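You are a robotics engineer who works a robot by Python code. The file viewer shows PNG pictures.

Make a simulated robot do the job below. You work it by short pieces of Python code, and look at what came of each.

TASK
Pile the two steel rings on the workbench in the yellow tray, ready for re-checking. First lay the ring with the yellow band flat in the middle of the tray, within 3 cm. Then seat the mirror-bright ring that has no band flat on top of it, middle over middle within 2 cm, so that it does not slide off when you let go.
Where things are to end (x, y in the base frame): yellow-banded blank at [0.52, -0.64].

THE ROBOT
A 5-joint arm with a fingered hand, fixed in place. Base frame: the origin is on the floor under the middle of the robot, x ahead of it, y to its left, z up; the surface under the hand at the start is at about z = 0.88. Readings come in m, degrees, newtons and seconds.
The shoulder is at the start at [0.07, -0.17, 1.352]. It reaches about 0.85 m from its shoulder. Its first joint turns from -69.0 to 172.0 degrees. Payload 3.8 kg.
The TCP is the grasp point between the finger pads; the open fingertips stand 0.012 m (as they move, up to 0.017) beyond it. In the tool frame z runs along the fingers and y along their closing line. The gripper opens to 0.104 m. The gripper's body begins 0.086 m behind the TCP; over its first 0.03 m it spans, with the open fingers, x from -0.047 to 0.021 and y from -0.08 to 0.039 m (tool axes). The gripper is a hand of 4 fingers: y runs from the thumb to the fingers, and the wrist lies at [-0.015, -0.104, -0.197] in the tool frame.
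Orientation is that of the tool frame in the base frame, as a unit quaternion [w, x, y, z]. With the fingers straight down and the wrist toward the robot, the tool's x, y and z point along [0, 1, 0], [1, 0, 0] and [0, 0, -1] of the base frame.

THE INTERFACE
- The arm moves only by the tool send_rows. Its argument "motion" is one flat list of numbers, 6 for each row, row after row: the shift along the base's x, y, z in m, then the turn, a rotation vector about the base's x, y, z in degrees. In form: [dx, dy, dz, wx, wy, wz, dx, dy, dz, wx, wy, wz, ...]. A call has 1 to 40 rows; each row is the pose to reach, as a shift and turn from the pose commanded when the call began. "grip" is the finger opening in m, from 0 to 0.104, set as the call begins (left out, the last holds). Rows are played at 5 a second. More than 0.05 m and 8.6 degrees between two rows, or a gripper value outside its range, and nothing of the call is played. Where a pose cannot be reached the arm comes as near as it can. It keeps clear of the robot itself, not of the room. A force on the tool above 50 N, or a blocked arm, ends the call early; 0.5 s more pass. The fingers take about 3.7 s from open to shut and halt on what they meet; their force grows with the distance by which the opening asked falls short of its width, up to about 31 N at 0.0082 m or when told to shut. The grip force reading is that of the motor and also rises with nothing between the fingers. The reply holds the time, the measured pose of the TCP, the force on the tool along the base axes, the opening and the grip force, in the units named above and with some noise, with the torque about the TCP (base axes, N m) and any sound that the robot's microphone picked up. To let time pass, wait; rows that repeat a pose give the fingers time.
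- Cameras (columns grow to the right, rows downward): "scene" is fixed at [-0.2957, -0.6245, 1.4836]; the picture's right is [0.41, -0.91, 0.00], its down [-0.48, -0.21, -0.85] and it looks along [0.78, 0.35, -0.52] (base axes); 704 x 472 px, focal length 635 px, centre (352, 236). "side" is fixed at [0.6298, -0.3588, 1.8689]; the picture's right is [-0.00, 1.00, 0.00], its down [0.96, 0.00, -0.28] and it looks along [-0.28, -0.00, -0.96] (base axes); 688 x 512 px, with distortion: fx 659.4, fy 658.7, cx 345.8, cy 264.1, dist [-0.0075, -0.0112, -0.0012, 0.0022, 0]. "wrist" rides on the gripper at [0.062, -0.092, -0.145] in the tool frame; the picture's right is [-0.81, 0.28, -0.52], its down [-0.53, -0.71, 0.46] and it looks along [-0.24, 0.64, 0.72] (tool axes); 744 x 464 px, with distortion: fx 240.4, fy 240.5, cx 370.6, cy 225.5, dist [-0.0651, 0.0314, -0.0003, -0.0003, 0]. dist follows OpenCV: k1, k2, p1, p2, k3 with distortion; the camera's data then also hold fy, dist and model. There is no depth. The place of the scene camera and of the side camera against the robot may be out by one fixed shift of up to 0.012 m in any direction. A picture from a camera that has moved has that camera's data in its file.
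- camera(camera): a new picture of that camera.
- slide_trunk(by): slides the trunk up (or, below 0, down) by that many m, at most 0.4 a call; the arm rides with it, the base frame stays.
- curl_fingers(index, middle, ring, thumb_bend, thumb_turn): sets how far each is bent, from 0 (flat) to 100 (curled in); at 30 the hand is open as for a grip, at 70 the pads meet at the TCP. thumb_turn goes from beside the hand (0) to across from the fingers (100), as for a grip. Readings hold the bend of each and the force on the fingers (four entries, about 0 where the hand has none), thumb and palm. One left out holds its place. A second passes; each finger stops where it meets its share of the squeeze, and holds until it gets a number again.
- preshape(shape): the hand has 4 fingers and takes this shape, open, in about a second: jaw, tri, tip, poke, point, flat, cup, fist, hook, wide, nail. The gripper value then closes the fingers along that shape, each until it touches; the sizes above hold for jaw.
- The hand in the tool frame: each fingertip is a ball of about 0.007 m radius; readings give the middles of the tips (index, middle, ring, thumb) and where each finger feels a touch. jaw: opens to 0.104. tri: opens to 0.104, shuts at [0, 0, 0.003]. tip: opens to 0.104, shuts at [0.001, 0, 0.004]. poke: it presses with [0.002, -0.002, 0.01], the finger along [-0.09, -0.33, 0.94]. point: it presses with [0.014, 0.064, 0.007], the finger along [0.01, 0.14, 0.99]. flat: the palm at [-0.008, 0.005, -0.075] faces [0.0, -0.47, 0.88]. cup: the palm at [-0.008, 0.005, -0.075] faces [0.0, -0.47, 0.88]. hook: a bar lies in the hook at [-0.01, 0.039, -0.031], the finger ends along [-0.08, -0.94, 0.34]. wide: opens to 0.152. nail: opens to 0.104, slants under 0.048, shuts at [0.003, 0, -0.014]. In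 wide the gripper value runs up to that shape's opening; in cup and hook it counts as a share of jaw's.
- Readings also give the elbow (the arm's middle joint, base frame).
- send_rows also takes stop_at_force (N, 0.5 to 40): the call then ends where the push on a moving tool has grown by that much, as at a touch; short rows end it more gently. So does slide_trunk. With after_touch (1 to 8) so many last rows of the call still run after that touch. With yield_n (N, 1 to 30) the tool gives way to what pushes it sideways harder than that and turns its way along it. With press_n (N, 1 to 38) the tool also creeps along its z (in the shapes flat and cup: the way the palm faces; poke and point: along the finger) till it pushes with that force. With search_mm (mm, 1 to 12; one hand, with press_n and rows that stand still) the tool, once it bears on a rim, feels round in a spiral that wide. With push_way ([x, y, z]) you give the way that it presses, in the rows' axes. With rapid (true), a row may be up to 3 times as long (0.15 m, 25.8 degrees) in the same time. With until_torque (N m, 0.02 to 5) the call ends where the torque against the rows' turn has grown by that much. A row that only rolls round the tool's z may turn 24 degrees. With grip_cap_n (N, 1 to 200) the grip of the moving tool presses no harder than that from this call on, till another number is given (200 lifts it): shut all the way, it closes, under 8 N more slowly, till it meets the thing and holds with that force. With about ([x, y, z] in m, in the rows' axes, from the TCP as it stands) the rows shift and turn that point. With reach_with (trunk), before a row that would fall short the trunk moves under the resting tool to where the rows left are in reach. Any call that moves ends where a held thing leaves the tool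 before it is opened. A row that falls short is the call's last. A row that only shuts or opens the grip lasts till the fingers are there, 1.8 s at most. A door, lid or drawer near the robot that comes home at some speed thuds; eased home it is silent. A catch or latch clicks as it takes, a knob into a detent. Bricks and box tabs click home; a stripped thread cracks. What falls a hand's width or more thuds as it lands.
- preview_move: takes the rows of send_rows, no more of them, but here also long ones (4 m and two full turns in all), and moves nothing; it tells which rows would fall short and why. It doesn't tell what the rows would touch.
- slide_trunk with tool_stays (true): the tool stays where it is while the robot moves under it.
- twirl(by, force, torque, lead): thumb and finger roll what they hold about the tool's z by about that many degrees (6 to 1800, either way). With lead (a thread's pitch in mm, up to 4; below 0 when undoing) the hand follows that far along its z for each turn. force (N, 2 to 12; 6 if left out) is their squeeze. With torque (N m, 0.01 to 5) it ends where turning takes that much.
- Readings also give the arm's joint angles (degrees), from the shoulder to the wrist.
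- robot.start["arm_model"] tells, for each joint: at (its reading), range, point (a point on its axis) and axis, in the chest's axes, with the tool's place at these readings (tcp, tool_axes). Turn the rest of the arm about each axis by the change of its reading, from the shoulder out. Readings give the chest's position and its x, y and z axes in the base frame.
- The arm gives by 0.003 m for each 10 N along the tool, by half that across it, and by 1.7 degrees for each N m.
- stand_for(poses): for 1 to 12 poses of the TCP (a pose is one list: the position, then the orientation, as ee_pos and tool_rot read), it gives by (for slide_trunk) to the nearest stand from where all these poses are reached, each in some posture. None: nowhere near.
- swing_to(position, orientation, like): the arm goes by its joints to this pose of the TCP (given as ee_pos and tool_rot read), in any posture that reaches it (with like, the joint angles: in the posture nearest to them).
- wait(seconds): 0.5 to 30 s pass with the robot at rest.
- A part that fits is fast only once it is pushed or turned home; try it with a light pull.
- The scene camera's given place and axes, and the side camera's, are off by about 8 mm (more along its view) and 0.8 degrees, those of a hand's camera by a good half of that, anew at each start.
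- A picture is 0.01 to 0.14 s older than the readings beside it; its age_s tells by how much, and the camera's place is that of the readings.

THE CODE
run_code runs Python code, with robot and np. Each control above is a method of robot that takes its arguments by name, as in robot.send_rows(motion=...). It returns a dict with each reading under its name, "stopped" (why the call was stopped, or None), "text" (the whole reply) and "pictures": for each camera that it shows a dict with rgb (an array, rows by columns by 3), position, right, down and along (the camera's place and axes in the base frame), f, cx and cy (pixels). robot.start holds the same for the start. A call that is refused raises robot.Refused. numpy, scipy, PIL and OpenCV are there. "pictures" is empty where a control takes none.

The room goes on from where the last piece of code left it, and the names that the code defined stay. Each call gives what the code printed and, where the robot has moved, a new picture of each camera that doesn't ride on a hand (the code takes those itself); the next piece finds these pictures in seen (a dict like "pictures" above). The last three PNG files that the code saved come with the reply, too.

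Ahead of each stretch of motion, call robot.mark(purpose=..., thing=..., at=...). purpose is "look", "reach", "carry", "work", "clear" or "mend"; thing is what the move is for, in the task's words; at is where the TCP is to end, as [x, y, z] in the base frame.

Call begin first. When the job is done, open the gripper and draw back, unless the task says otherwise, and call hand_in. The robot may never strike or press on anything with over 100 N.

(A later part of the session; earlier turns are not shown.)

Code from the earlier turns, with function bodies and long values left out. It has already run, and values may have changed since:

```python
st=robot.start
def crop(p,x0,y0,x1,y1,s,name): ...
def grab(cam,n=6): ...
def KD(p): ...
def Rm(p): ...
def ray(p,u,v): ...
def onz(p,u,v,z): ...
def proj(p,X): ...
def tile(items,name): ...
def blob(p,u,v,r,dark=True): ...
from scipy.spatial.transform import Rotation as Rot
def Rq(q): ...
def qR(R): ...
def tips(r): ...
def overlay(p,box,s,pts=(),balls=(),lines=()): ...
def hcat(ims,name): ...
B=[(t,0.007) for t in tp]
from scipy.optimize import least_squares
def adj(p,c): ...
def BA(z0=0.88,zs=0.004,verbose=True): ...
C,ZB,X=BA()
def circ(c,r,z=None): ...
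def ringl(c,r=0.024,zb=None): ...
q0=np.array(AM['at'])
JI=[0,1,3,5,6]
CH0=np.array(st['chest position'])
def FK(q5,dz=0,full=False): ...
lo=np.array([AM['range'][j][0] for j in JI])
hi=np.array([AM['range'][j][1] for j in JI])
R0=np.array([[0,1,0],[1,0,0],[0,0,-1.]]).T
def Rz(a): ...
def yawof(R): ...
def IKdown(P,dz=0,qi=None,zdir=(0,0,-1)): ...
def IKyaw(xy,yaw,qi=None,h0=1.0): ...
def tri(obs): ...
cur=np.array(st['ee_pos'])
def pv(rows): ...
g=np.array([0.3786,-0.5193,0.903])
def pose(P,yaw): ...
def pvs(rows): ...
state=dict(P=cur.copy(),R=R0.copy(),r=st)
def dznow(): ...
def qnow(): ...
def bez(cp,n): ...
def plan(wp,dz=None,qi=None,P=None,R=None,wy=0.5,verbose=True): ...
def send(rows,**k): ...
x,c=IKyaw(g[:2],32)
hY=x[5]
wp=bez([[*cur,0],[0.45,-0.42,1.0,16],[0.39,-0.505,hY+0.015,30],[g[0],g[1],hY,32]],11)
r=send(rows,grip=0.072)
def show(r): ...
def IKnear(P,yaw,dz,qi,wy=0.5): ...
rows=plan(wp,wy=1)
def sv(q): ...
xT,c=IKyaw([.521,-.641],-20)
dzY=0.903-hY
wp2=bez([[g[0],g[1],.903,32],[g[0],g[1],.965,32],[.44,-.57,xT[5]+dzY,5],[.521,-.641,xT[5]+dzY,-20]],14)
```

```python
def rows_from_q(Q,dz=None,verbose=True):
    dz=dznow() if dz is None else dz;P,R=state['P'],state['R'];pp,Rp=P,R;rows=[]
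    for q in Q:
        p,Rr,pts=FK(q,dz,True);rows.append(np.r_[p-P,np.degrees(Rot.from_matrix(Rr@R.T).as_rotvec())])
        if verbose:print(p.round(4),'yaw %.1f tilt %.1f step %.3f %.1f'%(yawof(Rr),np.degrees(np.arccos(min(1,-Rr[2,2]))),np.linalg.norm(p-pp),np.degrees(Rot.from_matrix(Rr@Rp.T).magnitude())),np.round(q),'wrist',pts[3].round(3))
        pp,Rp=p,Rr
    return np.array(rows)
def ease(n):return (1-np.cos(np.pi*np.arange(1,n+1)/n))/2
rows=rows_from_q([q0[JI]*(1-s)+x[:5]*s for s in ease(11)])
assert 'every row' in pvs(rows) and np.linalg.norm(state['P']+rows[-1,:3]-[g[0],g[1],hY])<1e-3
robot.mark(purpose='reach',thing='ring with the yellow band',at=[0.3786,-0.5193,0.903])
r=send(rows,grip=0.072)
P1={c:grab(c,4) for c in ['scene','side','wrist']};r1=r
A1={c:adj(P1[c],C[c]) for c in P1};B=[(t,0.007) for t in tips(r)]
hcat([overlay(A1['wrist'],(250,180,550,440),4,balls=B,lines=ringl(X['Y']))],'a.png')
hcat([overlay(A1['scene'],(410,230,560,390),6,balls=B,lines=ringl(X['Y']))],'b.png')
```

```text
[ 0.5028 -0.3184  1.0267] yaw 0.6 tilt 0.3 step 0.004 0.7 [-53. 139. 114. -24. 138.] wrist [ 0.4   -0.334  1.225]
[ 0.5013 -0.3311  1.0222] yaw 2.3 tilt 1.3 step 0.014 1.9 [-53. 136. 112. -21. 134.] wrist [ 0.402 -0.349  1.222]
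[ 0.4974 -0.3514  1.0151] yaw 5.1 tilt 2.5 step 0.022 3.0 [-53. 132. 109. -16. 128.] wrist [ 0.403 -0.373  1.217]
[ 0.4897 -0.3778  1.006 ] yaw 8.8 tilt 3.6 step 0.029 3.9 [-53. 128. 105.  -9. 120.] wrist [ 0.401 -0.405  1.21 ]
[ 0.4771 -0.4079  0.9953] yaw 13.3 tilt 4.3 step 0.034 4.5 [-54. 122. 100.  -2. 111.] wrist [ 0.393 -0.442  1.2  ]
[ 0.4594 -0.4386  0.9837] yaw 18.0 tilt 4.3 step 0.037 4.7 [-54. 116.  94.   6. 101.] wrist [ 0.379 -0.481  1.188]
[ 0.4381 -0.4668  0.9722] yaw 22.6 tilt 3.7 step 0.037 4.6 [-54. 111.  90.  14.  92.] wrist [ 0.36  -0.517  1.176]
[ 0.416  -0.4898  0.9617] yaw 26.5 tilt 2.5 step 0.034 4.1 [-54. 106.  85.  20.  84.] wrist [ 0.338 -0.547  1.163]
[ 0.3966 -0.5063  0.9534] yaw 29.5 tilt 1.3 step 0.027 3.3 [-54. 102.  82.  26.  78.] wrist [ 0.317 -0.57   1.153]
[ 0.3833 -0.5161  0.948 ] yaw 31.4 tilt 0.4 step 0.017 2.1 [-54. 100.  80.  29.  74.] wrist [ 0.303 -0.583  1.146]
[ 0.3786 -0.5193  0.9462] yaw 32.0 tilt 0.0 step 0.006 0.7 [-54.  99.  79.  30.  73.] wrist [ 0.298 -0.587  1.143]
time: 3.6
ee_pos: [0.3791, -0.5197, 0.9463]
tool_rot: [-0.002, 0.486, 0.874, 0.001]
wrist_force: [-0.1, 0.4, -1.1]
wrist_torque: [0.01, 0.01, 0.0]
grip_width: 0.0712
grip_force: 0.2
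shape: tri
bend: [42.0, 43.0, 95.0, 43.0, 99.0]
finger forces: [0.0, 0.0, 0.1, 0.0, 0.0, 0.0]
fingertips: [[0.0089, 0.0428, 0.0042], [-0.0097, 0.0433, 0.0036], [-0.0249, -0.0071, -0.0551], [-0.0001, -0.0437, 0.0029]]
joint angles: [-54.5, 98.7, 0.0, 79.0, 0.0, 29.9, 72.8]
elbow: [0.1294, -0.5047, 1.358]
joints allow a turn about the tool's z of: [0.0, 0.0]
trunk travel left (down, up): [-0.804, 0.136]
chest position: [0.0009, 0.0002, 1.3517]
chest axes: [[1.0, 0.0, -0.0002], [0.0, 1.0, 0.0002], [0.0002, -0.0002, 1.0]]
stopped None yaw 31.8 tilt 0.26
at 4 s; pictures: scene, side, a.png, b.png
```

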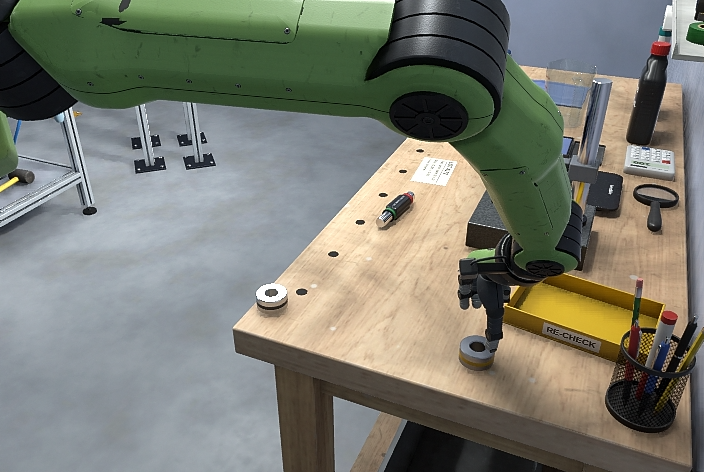

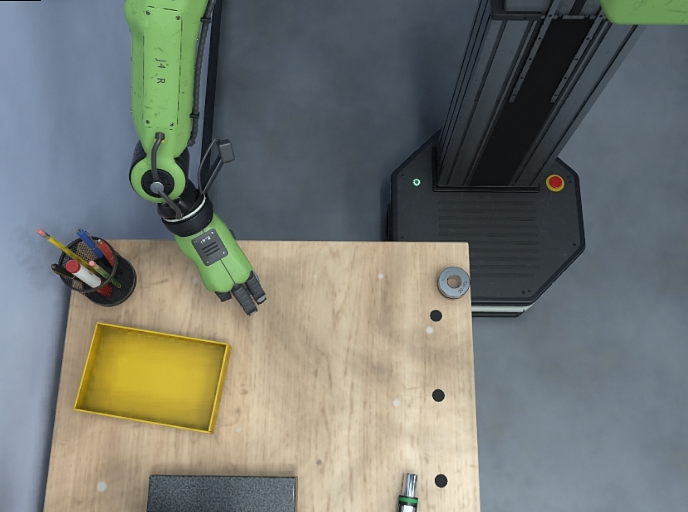

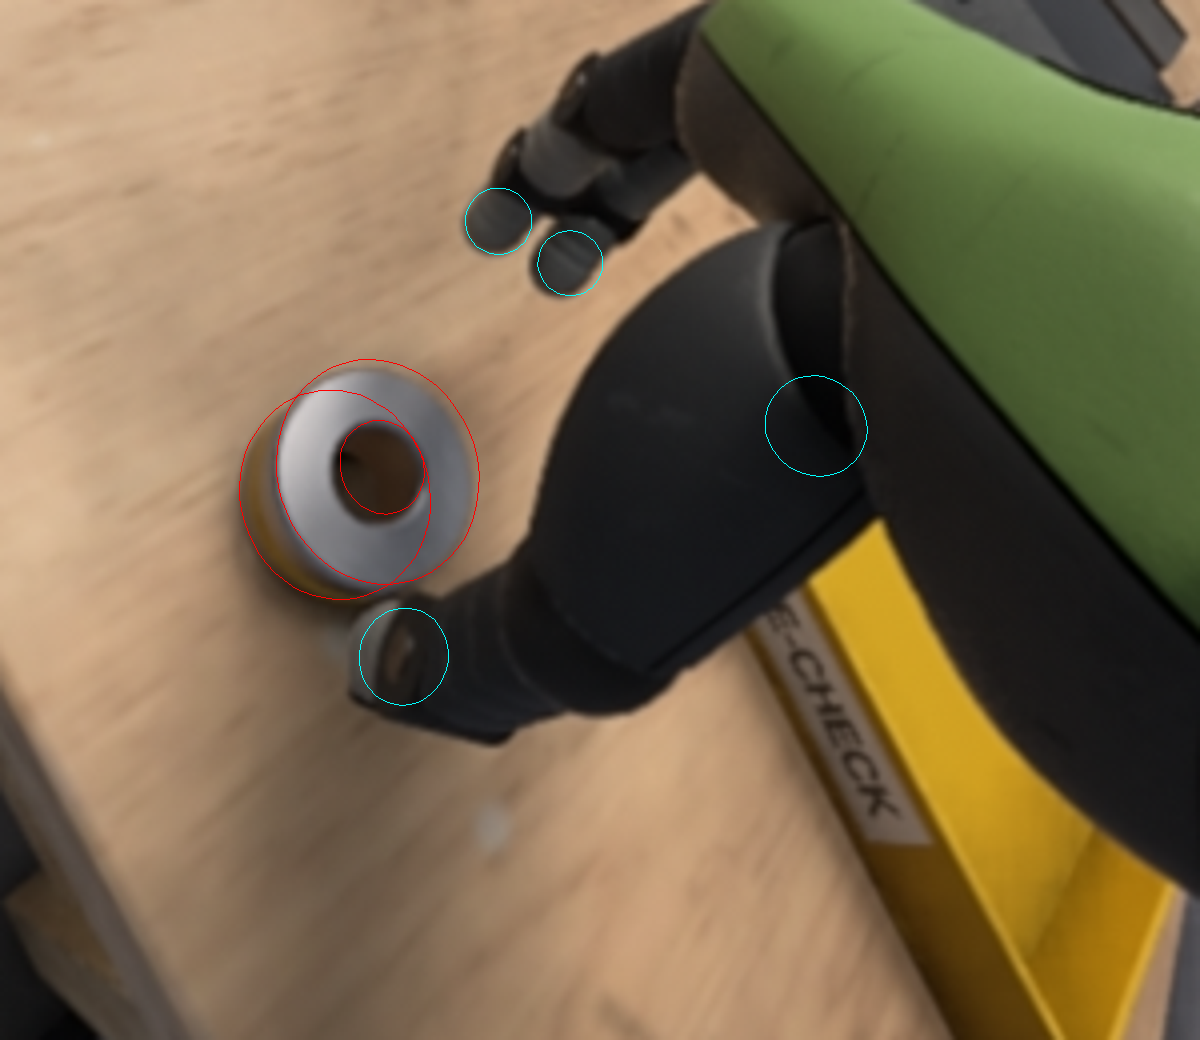

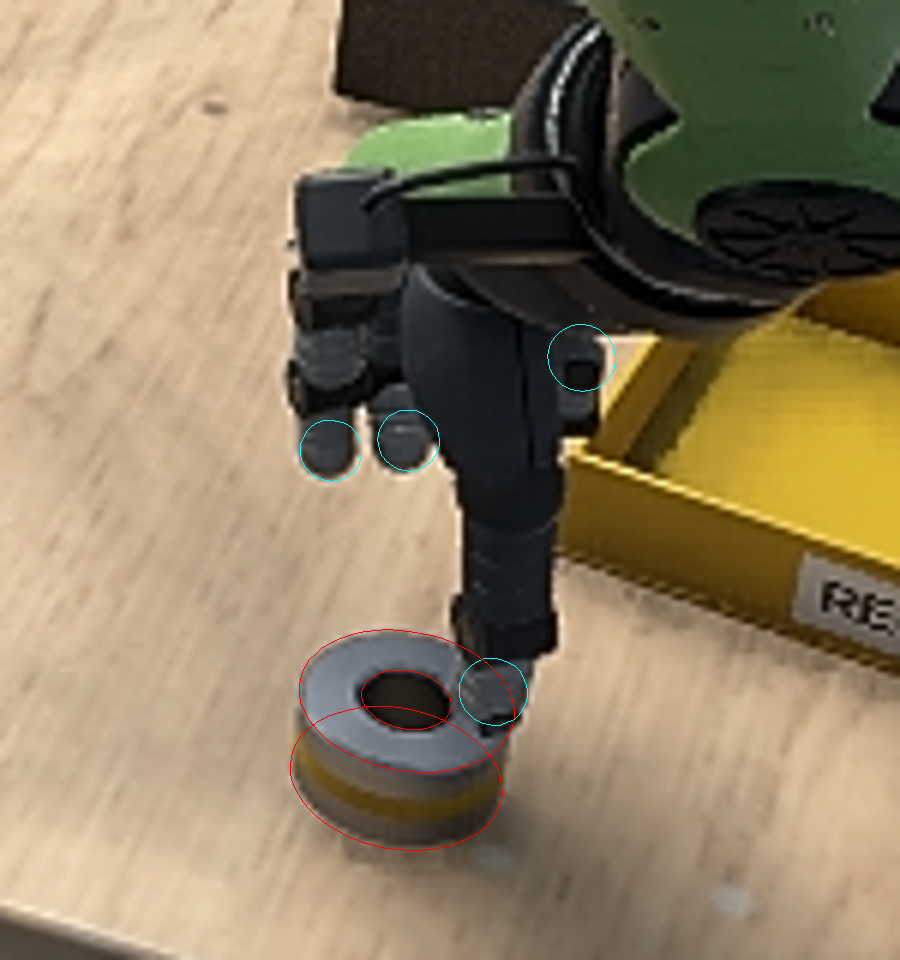

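```python
def trunk(by,**k):
    z0=state['r']['chest position'][2]
    r=robot.slide_trunk(by=float(by),**k)
    state['P']=state['P']+[0,0,r['chest position'][2]-z0];show(r);return r
r=trunk(0.896-r['ee_pos'][2])
assert r['stopped'] is None and abs(r['wrist_force'][2])<4
r=send(np.zeros((1,6)),grip=0.036,grip_cap_n=22)
def look(lines=(),n=3,sbox=(410,250,560,410)):
    Pp={c:grab(c,n) for c in ['scene','side','wrist']}
    A={c:adj(Pp[c],C[c]) for c in Pp};B=[(t,0.007) for t in tips(state['r'])[[0,1,3]]]
    hcat([overlay(A['wrist'],(290,210,470,380),5,balls=B,lines=lines),overlay(A['scene'],sbox,5,balls=B,lines=lines)],'a.png')
    return A
A2=look(ringl([.3786,-.5193,.902]))
```

```text
time: 4.8
ee_pos: [0.3786, -0.519, 0.8955]
tool_rot: [-0.001, 0.486, 0.874, 0.001]
wrist_force: [0.4, -0.4, 0.2]
wrist_torque: [0.0, 0.02, -0.03]
grip_width: 0.0712
grip_force: 0.1
shape: tri
bend: [42.0, 43.0, 95.0, 43.0, 99.0]
finger forces: [0.1, 0.0, 0.0, 0.0, 0.1, 0.0]
fingertips: [[0.0089, 0.0428, 0.0042], [-0.0097, 0.0433, 0.0036], [-0.0249, -0.0071, -0.0551], [-0.0001, -0.0437, 0.0029]]
joint angles: [-54.4, 98.9, 0.0, 79.0, 0.0, 29.8, 73.0]
elbow: [0.1278, -0.507, 1.3087]
trunk travel left (down, up): [-0.754, 0.186]
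chest position: [-0.0006, -0.0001, 1.3014]
chest axes: [[1.0, 0.0, 0.0001], [0.0, 1.0, 0.0001], [-0.0001, -0.0001, 1.0]]
stopped None yaw 31.8 tilt 0.16

time: 6.1
ee_pos: [0.3785, -0.5188, 0.8951]
tool_rot: [-0.002, 0.487, 0.874, 0.001]
wrist_force: [1.2, -0.1, 0.0]
mean force: [-0.03, -0.24, 0.16]
wrist_torque: [0.0, -0.02, 0.03]
grip_width: 0.0382
grip_force: 18.1
shape: tri
bend: [54.0, 55.0, 99.0, 55.0, 100.0]
finger forces: [10.6, 10.7, 0.1, 0.0, 19.7, 0.1]
fingertips: [[0.0086, 0.0283, 0.0039], [-0.0092, 0.0264, 0.0038], [-0.024, -0.0065, -0.0607], [0.0003, -0.0283, 0.0031]]
touch: [[0.0081, 0.0236, 0.0035], [-0.007, 0.0236, 0.0043], -, [-0.0001, -0.0229, 0.0033]]
joint angles: [-54.4, 98.8, 0.0, 79.1, 0.0, 29.8, 73.0]
elbow: [0.1286, -0.5063, 1.3059]
joints allow a turn about the tool's z of: [0.0, 0.0]
trunk travel left (down, up): [-0.754, 0.186]
chest position: [-0.0003, -0.0002, 1.3014]
chest axes: [[1.0, 0.0001, -0.0002], [-0.0001, 1.0, 0.0002], [0.0002, -0.0002, 1.0]]
stopped None yaw 31.7 tilt 0.26
at 6 s; pictures: scene, side, a.png
```

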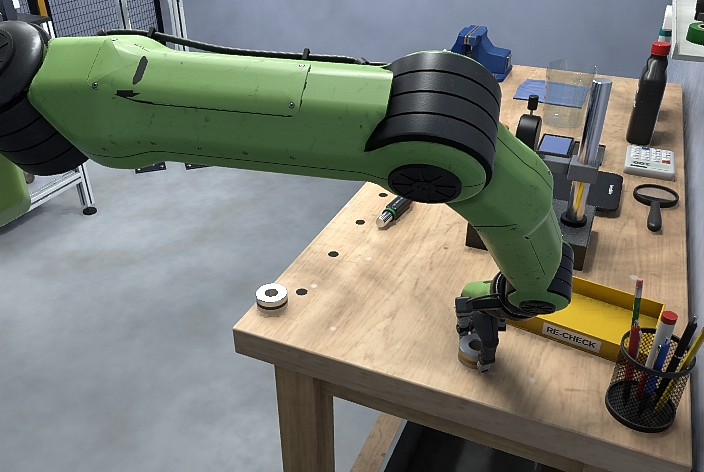

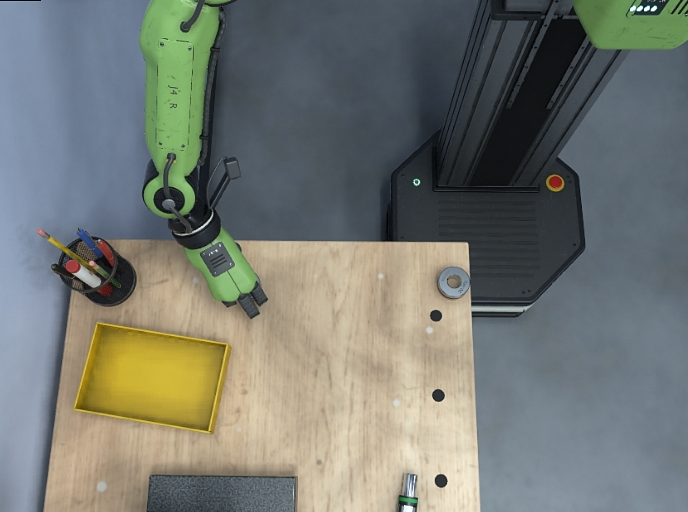

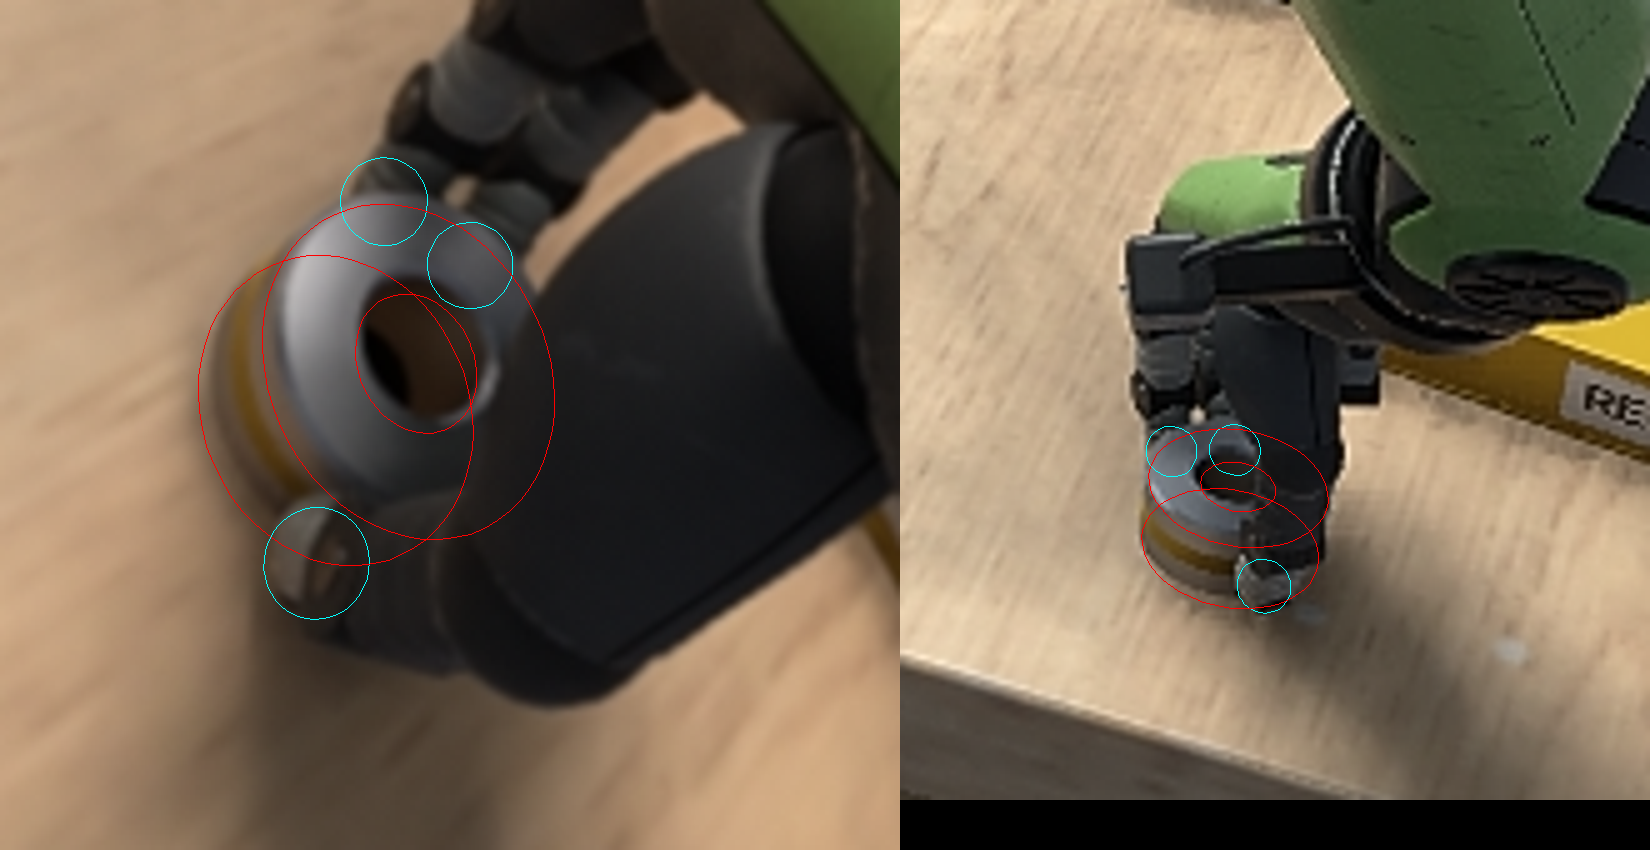

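```python
TC=np.array([.5205,-.641])
xT,c=IKyaw(TC-0.001*np.array([np.cos(np.radians(-20)),np.sin(np.radians(-20))]),-20);dz=dznow()
pT=FK(xT[:5],dz)[0];p0=state['P'];print(p0,pT)
wp2=bez([[*p0,32],[p0[0],p0[1],p0[2]+.062,32],[.44,-.57,pT[2],5],[*pT,-20]],14)
rows=plan(wp2,wy=1)
assert 'every row' in pvs(rows)
Re=Rot.from_rotvec(np.radians(rows[-1,3:])).as_matrix()@state['R'];assert -Re[2,2]>0.9999
robot.mark(purpose='carry',thing='ring with the yellow band',at=[float(pT[0]),float(pT[1]),0.898])
r=send(rows)
def held(r,off=(0,0.001,-0.007)):
    c=np.array(r['ee_pos'])+Rq(r['tool_rot'])@off;return ringl(c,zb=c[2]-0.022)
A3=look(held(r),sbox=(520,160,680,330))
crop(A3['side'],20,200,280,450,4,'b.png');crop(A3['wrist'],0,0,744,464,2,'c.png')
```

```text
[ 0.3786     -0.5193      0.89590065] [ 0.51956031 -0.64065798  1.00556621]
[ 0.3786 -0.5193  0.8989] yaw 32.4 tilt 0.8 step 0.003 0.9 [-54.  99.  78.  32.  73.] wrist [ 0.299 -0.591  1.095]
[ 0.3793 -0.5199  0.9076] yaw 33.1 tilt 2.9 step 0.009 2.2 [-54.  99.  76.  36.  74.] wrist [ 0.302 -0.599  1.102]
[ 0.3822 -0.5223  0.9212] yaw 33.1 tilt 5.6 step 0.014 2.7 [-53. 100.  74.  41.  77.] wrist [ 0.307 -0.61   1.113]
[ 0.3888 -0.5278  0.9378] yaw 31.5 tilt 8.0 step 0.019 2.8 [-52. 101.  71.  45.  80.] wrist [ 0.314 -0.622  1.127]
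[ 0.3999 -0.5371  0.955 ] yaw 27.9 tilt 9.6 step 0.022 3.9 [-51. 102.  68.  47.  85.] wrist [ 0.322 -0.631  1.143]
[ 0.4149 -0.5498  0.9704] yaw 22.5 tilt 10.2 step 0.025 5.5 [-50. 103.  66.  46.  92.] wrist [ 0.332 -0.637  1.159]
[ 0.4325 -0.5648  0.983 ] yaw 15.7 tilt 9.7 step 0.026 6.9 [-50. 105.  65.  43.  99.] wrist [ 0.342 -0.64   1.173]
[ 0.4512 -0.5808  0.9924] yaw 8.2 tilt 8.3 step 0.026 7.7 [-50. 107.  64.  38. 106.] wrist [ 0.353 -0.639  1.185]
[ 0.4695 -0.5967  0.9988] yaw 0.6 tilt 6.3 step 0.025 7.9 [-51. 109.  64.  32. 112.] wrist [ 0.365 -0.634  1.193]
[ 0.4862 -0.6112  1.0026] yaw -6.4 tilt 4.1 step 0.022 7.4 [-53. 112.  63.  26. 119.] wrist [ 0.378 -0.628  1.198]
[ 0.5002 -0.6235  1.0046] yaw -12.3 tilt 2.2 step 0.019 6.2 [-56. 115.  62.  22. 126.] wrist [ 0.392 -0.623  1.201]
[ 0.5108 -0.6329  1.0054] yaw -16.6 tilt 0.9 step 0.014 4.5 [-59. 117.  60.  20. 132.] wrist [ 0.405 -0.62   1.202]
[ 0.5173 -0.6387  1.0056] yaw -19.1 tilt 0.2 step 0.009 2.7 [-61. 119.  58.  19. 135.] wrist [ 0.413 -0.619  1.203]
[ 0.5196 -0.6407  1.0056] yaw -20.0 tilt 0.0 step 0.003 0.9 [-62. 120.  57.  19. 137.] wrist [ 0.416 -0.619  1.203]
time: 9.3
ee_pos: [0.5206, -0.6415, 1.0059]
tool_rot: [-0.001, 0.819, 0.574, 0.0]
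wrist_force: [0.0, -0.4, -3.6]
wrist_torque: [0.0, 0.01, -0.04]
grip_width: 0.0397
grip_force: 14.3
shape: tri
bend: [54.0, 55.0, 100.0, 55.0, 100.0]
finger forces: [6.7, 6.8, 0.0, 0.0, 12.5, 0.0]
fingertips: [[0.0093, 0.0267, 0.004], [-0.0092, 0.0264, 0.0038], [-0.0253, -0.0039, -0.066], [-0.0003, -0.0282, 0.0031]]
touch: [[0.0077, 0.0227, 0.0046], [-0.0063, 0.0226, 0.0038], -, [0.0005, -0.0236, 0.0032]]
joint angles: [-61.6, 119.8, 0.0, 57.2, 0.0, 19.1, 136.7]
elbow: [0.2323, -0.4673, 1.3541]
joints allow a turn about the tool's z of: [0.0, 0.0]
trunk travel left (down, up): [-0.754, 0.186]
chest position: [-0.0008, -0.0003, 1.3024]
chest axes: [[1.0, 0.0, -0.0004], [0.0, 1.0, 0.0007], [0.0004, -0.0007, 1.0]]
stopped None yaw -20.0 tilt 0.11
at 9 s; pictures: scene, side, a.png, b.png, c.png
```

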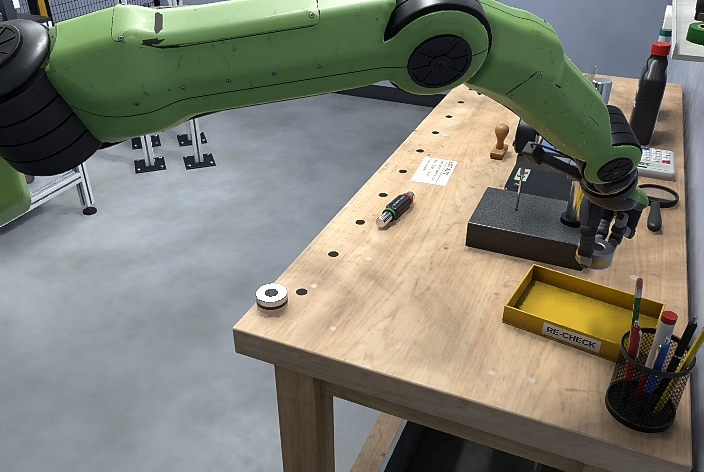

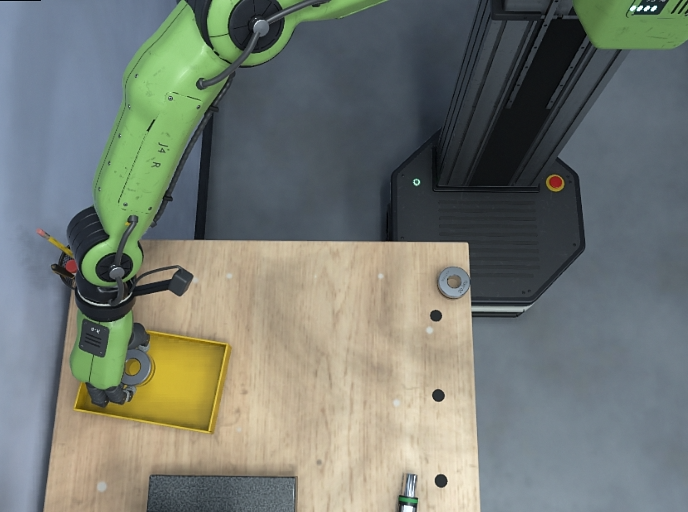

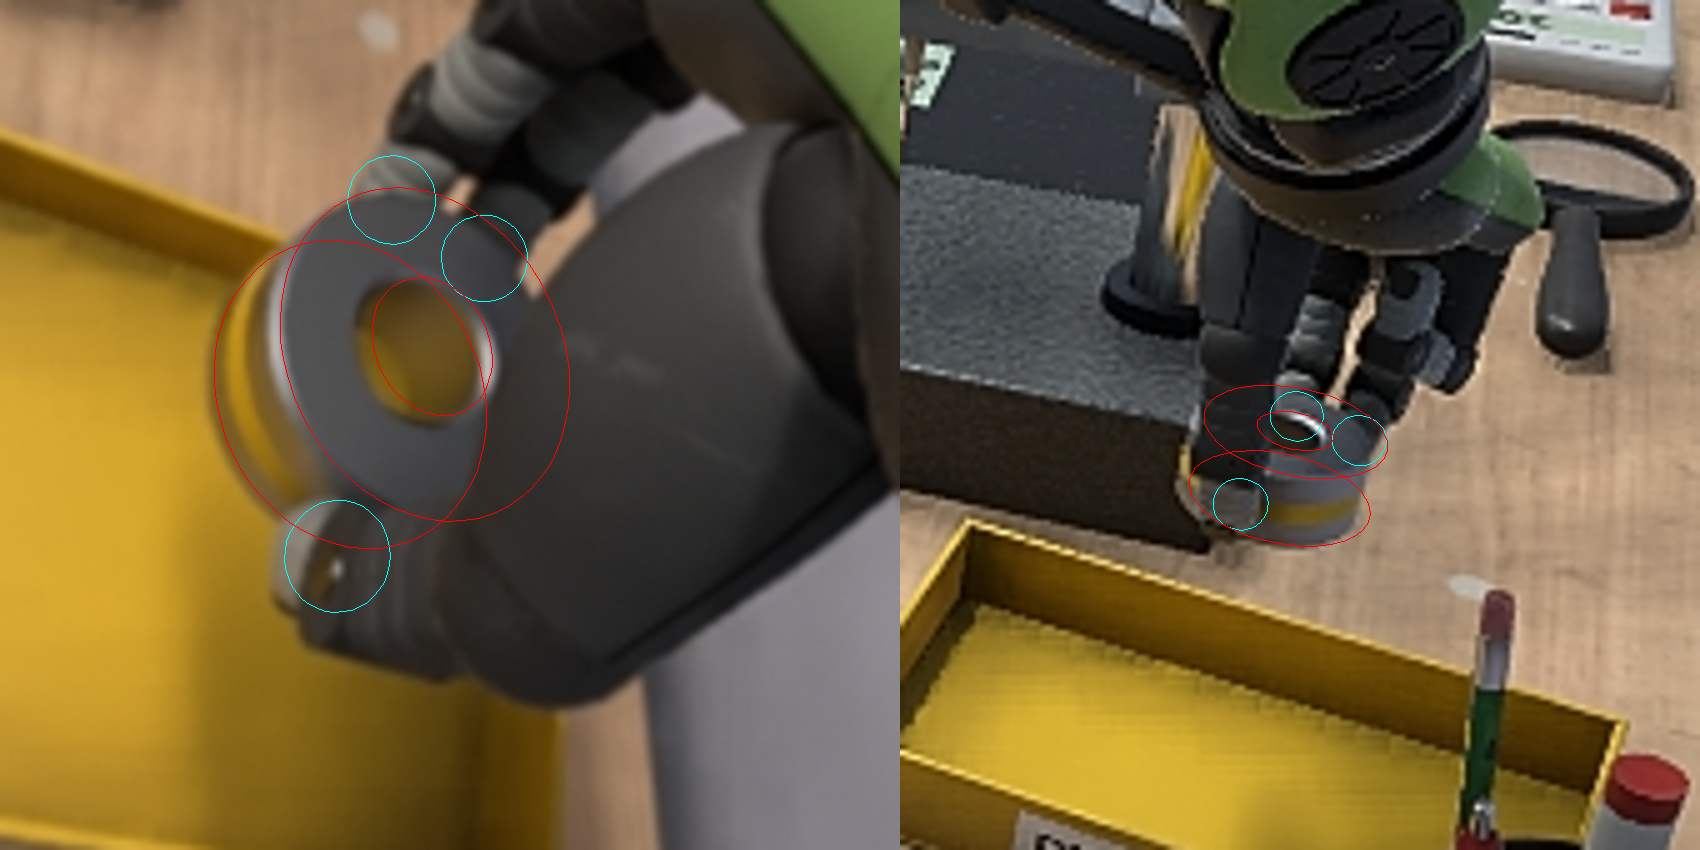

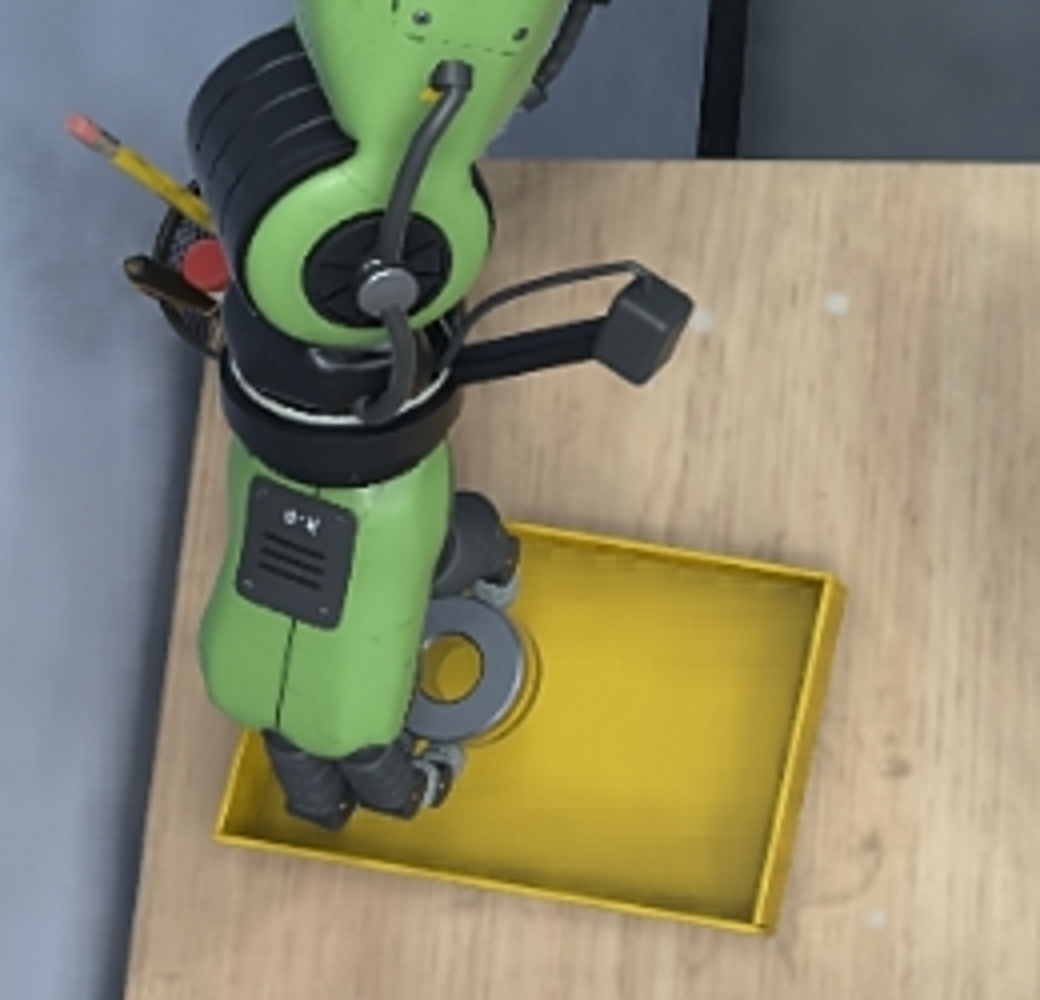

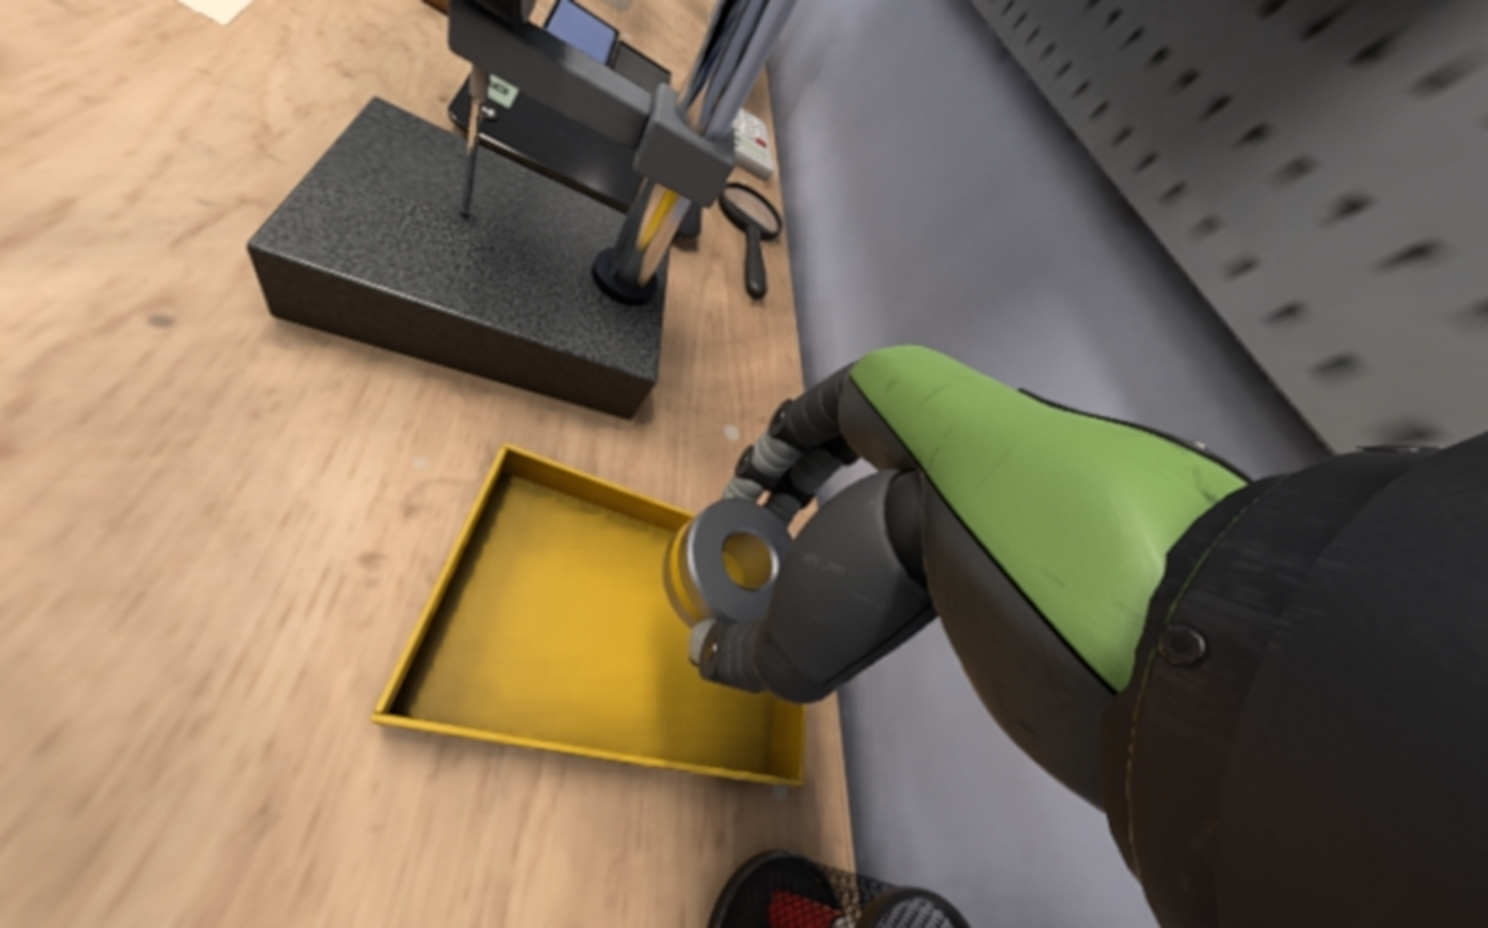

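```python
r=trunk(0.906-r['ee_pos'][2])
assert r['stopped'] is None
r=trunk(-0.011,stop_at_force=3)
A4=look(held(r),sbox=(520,200,680,370))
```

```text
time: 11.0
ee_pos: [0.5194, -0.6402, 0.9069]
tool_rot: [0.0, 0.819, 0.574, 0.0]
wrist_force: [0.1, -0.2, -2.9]
wrist_torque: [0.03, 0.0, 0.01]
grip_width: 0.0397
grip_force: 13.8
shape: tri
bend: [54.0, 55.0, 100.0, 55.0, 100.0]
finger forces: [6.6, 6.7, 0.0, 0.0, 12.7, 0.0]
fingertips: [[0.0093, 0.0267, 0.004], [-0.0092, 0.0264, 0.0038], [-0.0253, -0.0039, -0.066], [-0.0003, -0.0282, 0.0031]]
touch: [[0.0083, 0.0236, 0.0034], [-0.0065, 0.0227, 0.0039], -, [-0.0006, -0.0229, 0.0027]]
joint angles: [-61.5, 119.8, 0.0, 57.2, 0.0, 19.1, 136.6]
elbow: [0.2329, -0.4634, 1.2576]
trunk travel left (down, up): [-0.654, 0.286]
chest position: [0.0005, -0.0011, 1.2025]
chest axes: [[1.0, 0.0, -0.0001], [0.0, 1.0, 0.0004], [0.0001, -0.0004, 1.0]]
stopped None yaw -20.0 tilt 0.00

time: 12.3
ee_pos: [0.5203, -0.6418, 0.8995]
tool_rot: [0.001, 0.819, 0.574, 0.0]
wrist_force: [0.7, -0.3, -1.9]
wrist_torque: [-0.02, -0.02, 0.0]
grip_width: 0.0398
grip_force: 13.9
shape: tri
bend: [55.0, 55.0, 100.0, 55.0, 100.0]
finger forces: [6.9, 7.2, 0.0, 0.0, 12.9, 0.0]
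fingertips: [[0.0084, 0.0269, 0.0043], [-0.0092, 0.0264, 0.0038], [-0.0253, -0.0039, -0.066], [-0.0003, -0.0282, 0.0031]]
touch: [[0.0063, 0.0235, 0.0034], [-0.0074, 0.0224, 0.004], -, [-0.0012, -0.0242, 0.0034]]
joint angles: [-61.5, 119.8, 0.0, 57.0, 0.0, 19.3, 136.6]
elbow: [0.2314, -0.4644, 1.2477]
trunk travel left (down, up): [-0.647, 0.293]
chest position: [0.0003, -0.0002, 1.1949]
chest axes: [[1.0, 0.0, -0.0002], [0.0, 1.0, 0.0006], [0.0002, -0.0006, 1.0]]
stopped: the force on the tool changed by as much as was asked; the commanded pose is now the measured one
stopped the force on the tool changed by as much as was asked; the commanded pose is now the measured one yaw -20.0 tilt 0.11
at 12 s; pictures: scene, side, a.png
```

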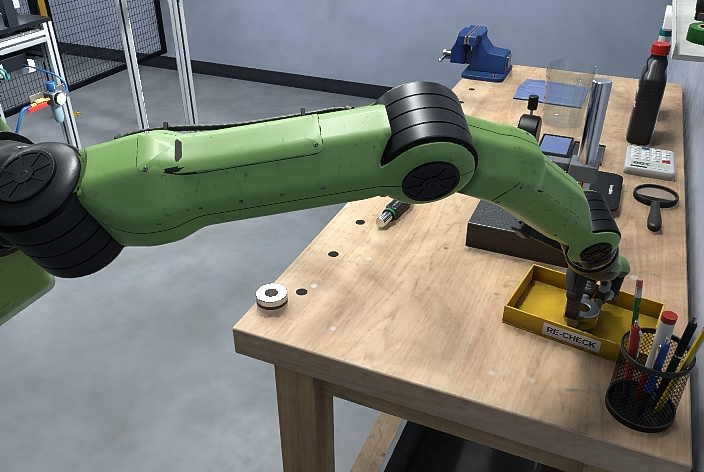

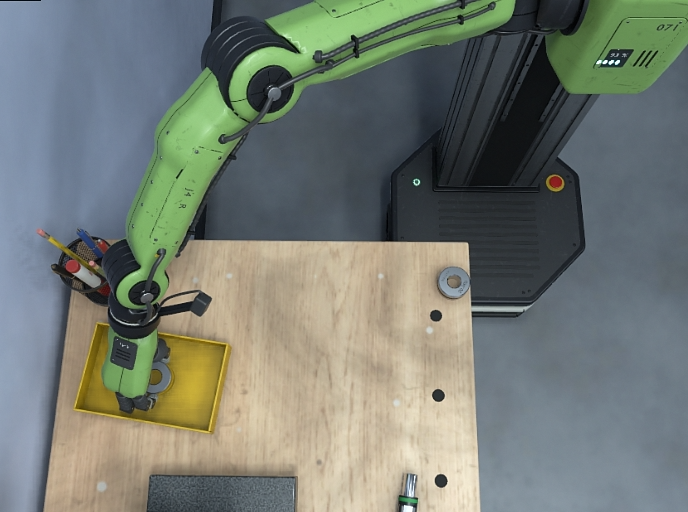

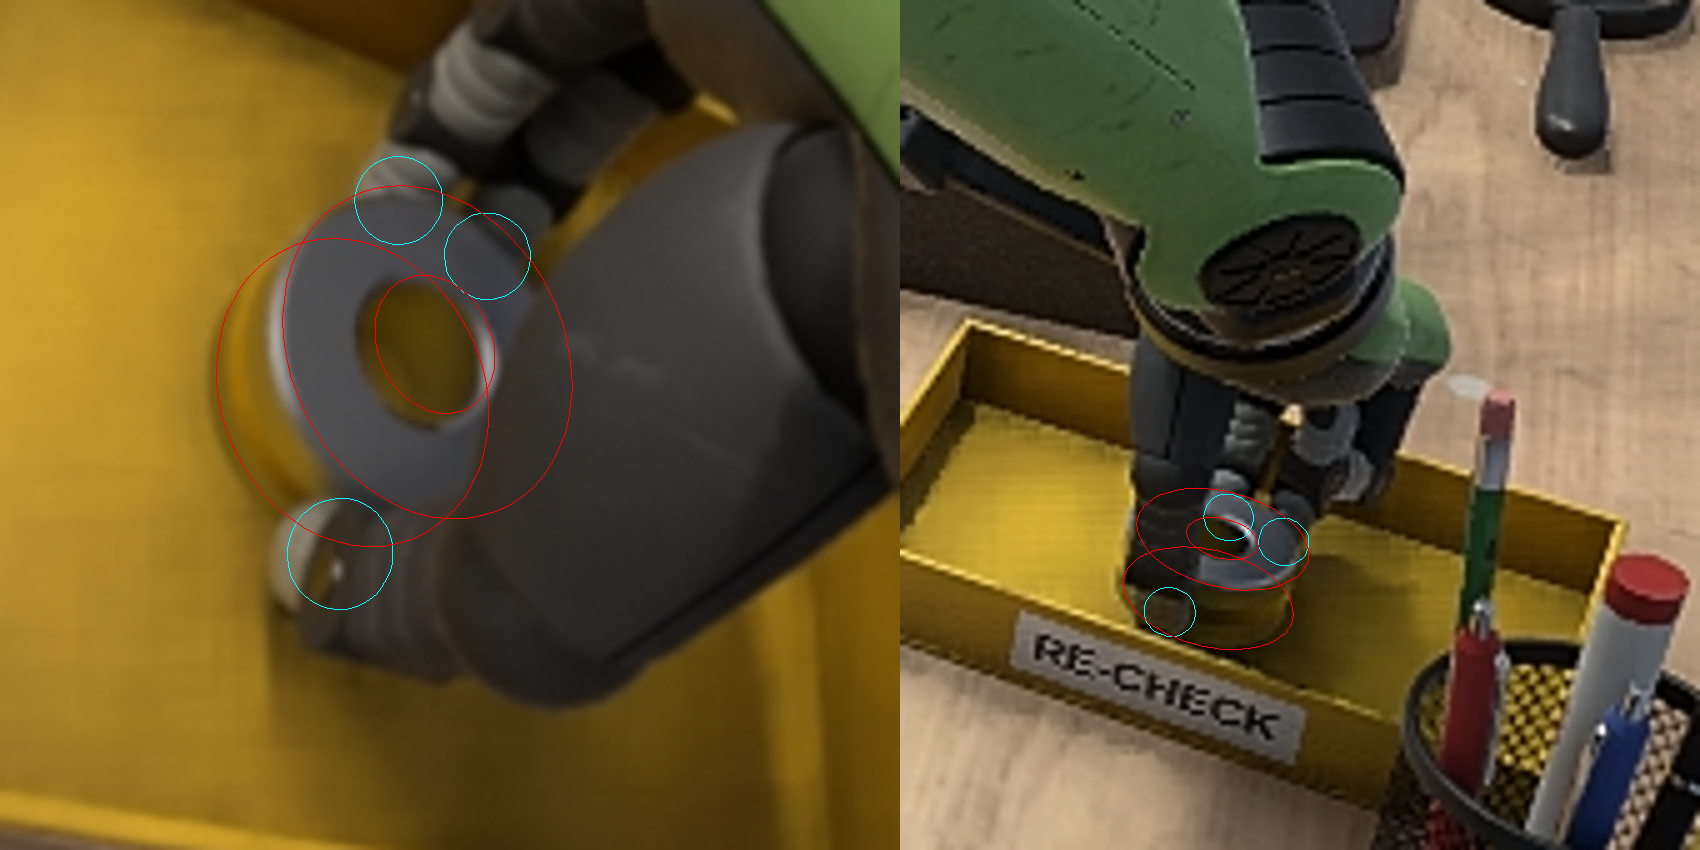

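```python
zT1=r['ee_pos'][2];rT1=r
dz=dznow();yM=45
gM=np.array([0.3729,-0.2021])-0.001*np.array([np.cos(np.radians(yM)),np.sin(np.radians(yM))])
xM,c=IKyaw(gM,yM);pM=FK(xM[:5],dz)[0];p0=state['P'];print(dz,p0,pM,xM,FK(qnow(),dz)[0],sv(xM[:5]))
wp3=bez([[*p0,-20],[p0[0],p0[1],p0[2]+.06,-8],[p0[0],p0[1],p0[2]+.09,0],[.46,-.42,.96,25],[pM[0],pM[1],pM[2]+.065,yM],[pM[0],pM[1],pM[2]+.04,yM],[*pM,yM]],22)
rows=plan(wp3,wy=1);print(pvs(rows))
def tipclear(rows,tl,c,ztop):
    out=[]
    for row in rows:
        R=Rot.from_rotvec(np.radians(row[3:])).as_matrix()@state['R'];t=state['P']+row[:3]+np.array(tl)@R.T
        d=np.hypot(np.maximum(0,np.linalg.norm(t[:,:2]-c[:2],axis=1)-.024),np.maximum(0,t[:,2]-ztop))-.007
        out.append(round(float(d.min()),3))
    return out
print(tipclear(rows,[[.009,.043,.004],[-.009,.043,.004],[0,-.0437,.003]],X['M'],.903))
print(tipclear(rows,[[.009,.039,.004],[-.009,.039,.004],[0,-.040,.003]],TC,.906))
```

```text
-0.15679999999999983 [ 0.51955985 -0.64065751  0.89806621] [ 0.37219289 -0.20280711  0.90596739] [-41.25896963 126.91014789 138.33325009 -16.16351585  92.98020803
   1.06276739] [ 0.52000352 -0.64112708  0.90032079] [0.681 0.361 0.269 0.093 0.082]
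[ 0.5196 -0.6407  0.9007] yaw -19.5 tilt 0.0 step 0.003 0.5 [-61. 120.  57.  20. 136.] wrist [ 0.416 -0.62   1.098]
[ 0.5195 -0.6405  0.9087] yaw -17.7 tilt 0.2 step 0.008 1.8 [-60. 119.  56.  22. 134.] wrist [ 0.415 -0.624  1.106]
[ 0.5191 -0.6391  0.9217] yaw -14.4 tilt 0.7 step 0.013 3.3 [-58. 119.  55.  25. 131.] wrist [ 0.414 -0.63   1.119]
[ 0.517  -0.6318  0.9378] yaw -9.2 tilt 1.9 step 0.018 5.3 [-55. 118.  55.  31. 126.] wrist [ 0.41  -0.636  1.134]
[ 0.5119 -0.6142  0.9505] yaw -2.6 tilt 4.3 step 0.022 7.0 [-52. 117.  55.  37. 121.] wrist [ 0.406 -0.639  1.146]
[ 0.5046 -0.5899  0.9581] yaw 4.2 tilt 7.4 step 0.026 7.5 [-49. 116.  57.  42. 117.] wrist [ 0.403 -0.638  1.152]
[ 0.4959 -0.5616  0.9626] yaw 10.9 tilt 10.9 step 0.030 7.6 [-47. 115.  59.  48. 113.] wrist [ 0.402 -0.632  1.153]
[ 0.486  -0.5302  0.9651] yaw 17.4 tilt 14.5 step 0.033 7.5 [-45. 114.  62.  52. 110.] wrist [ 0.403 -0.623  1.151]
[ 0.4753 -0.4968  0.9663] yaw 23.8 tilt 18.0 step 0.035 7.3 [-44. 114.  66.  55. 108.] wrist [ 0.405 -0.61   1.146]
[ 0.4639 -0.4619  0.9665] yaw 29.8 tilt 21.3 step 0.037 7.0 [-42. 114.  71.  58. 106.] wrist [ 0.407 -0.592  1.14 ]
[ 0.4521 -0.4264  0.966 ] yaw 35.3 tilt 24.0 step 0.037 6.4 [-41. 114.  76.  59. 104.] wrist [ 0.41  -0.57   1.132]
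[ 0.4401 -0.391   0.9647] yaw 40.3 tilt 26.2 step 0.037 5.6 [-41. 115.  81.  58. 102.] wrist [ 0.413 -0.544  1.126]
[ 0.4282 -0.3564  0.9628] yaw 44.8 tilt 27.5 step 0.037 4.8 [-40. 116.  87.  57. 101.] wrist [ 0.414 -0.515  1.12 ]
[ 0.4166 -0.3233  0.9603] yaw 48.6 tilt 27.9 step 0.035 3.9 [-40. 117.  93.  54.  99.] wrist [ 0.414 -0.483  1.117]
[ 0.4056 -0.2924  0.9571] yaw 51.9 tilt 27.4 step 0.033 3.3 [-40. 119.  99.  50.  99.] wrist [ 0.412 -0.45   1.115]
[ 0.3955 -0.2644  0.9529] yaw 54.4 tilt 25.9 step 0.030 3.0 [-40. 122. 106.  44.  98.] wrist [ 0.407 -0.417  1.116]
[ 0.3865 -0.2401  0.9475] yaw 56.0 tilt 23.3 step 0.027 3.4 [-39. 125. 112.  37.  98.] wrist [ 0.4   -0.384  1.118]
[ 0.3791 -0.2203  0.9398] yaw 56.6 tilt 19.6 step 0.022 4.2 [-39. 128. 118.  28.  98.] wrist [ 0.388 -0.352  1.12 ]
[ 0.3741 -0.2073  0.9287] yaw 55.5 tilt 14.9 step 0.018 5.3 [-40. 131. 124.  17.  97.] wrist [ 0.372 -0.326  1.119]
[ 0.3724 -0.2031  0.9165] yaw 53.3 tilt 10.2 step 0.013 5.4 [-41. 131. 129.   7.  96.] wrist [ 0.354 -0.309  1.113]
[ 0.3723 -0.2027  0.9086] yaw 51.2 tilt 5.4 step 0.008 5.6 [-41. 131. 133.  -3.  94.] wrist [ 0.337 -0.296  1.109]
[ 0.3722 -0.2028  0.906 ] yaw 45.0 tilt 0.0 step 0.003 8.2 [-41. 127. 138. -16.  93.] wrist [ 0.309 -0.287  1.103]
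every row is in reach
[0.406, 0.407, 0.408, 0.405, 0.392, 0.373, 0.349, 0.316, 0.278, 0.239, 0.2, 0.162, 0.127, 0.095, 0.069, 0.051, 0.037, 0.027, 0.018, 0.012, 0.012, 0.012]
[0.008, 0.008, 0.011, 0.022, 0.034, 0.047, 0.069, 0.099, 0.134, 0.163, 0.194, 0.226, 0.259, 0.29, 0.32, 0.347, 0.371, 0.391, 0.405, 0.41, 0.412, 0.415]
at 12 s; pictures: scene, side
```

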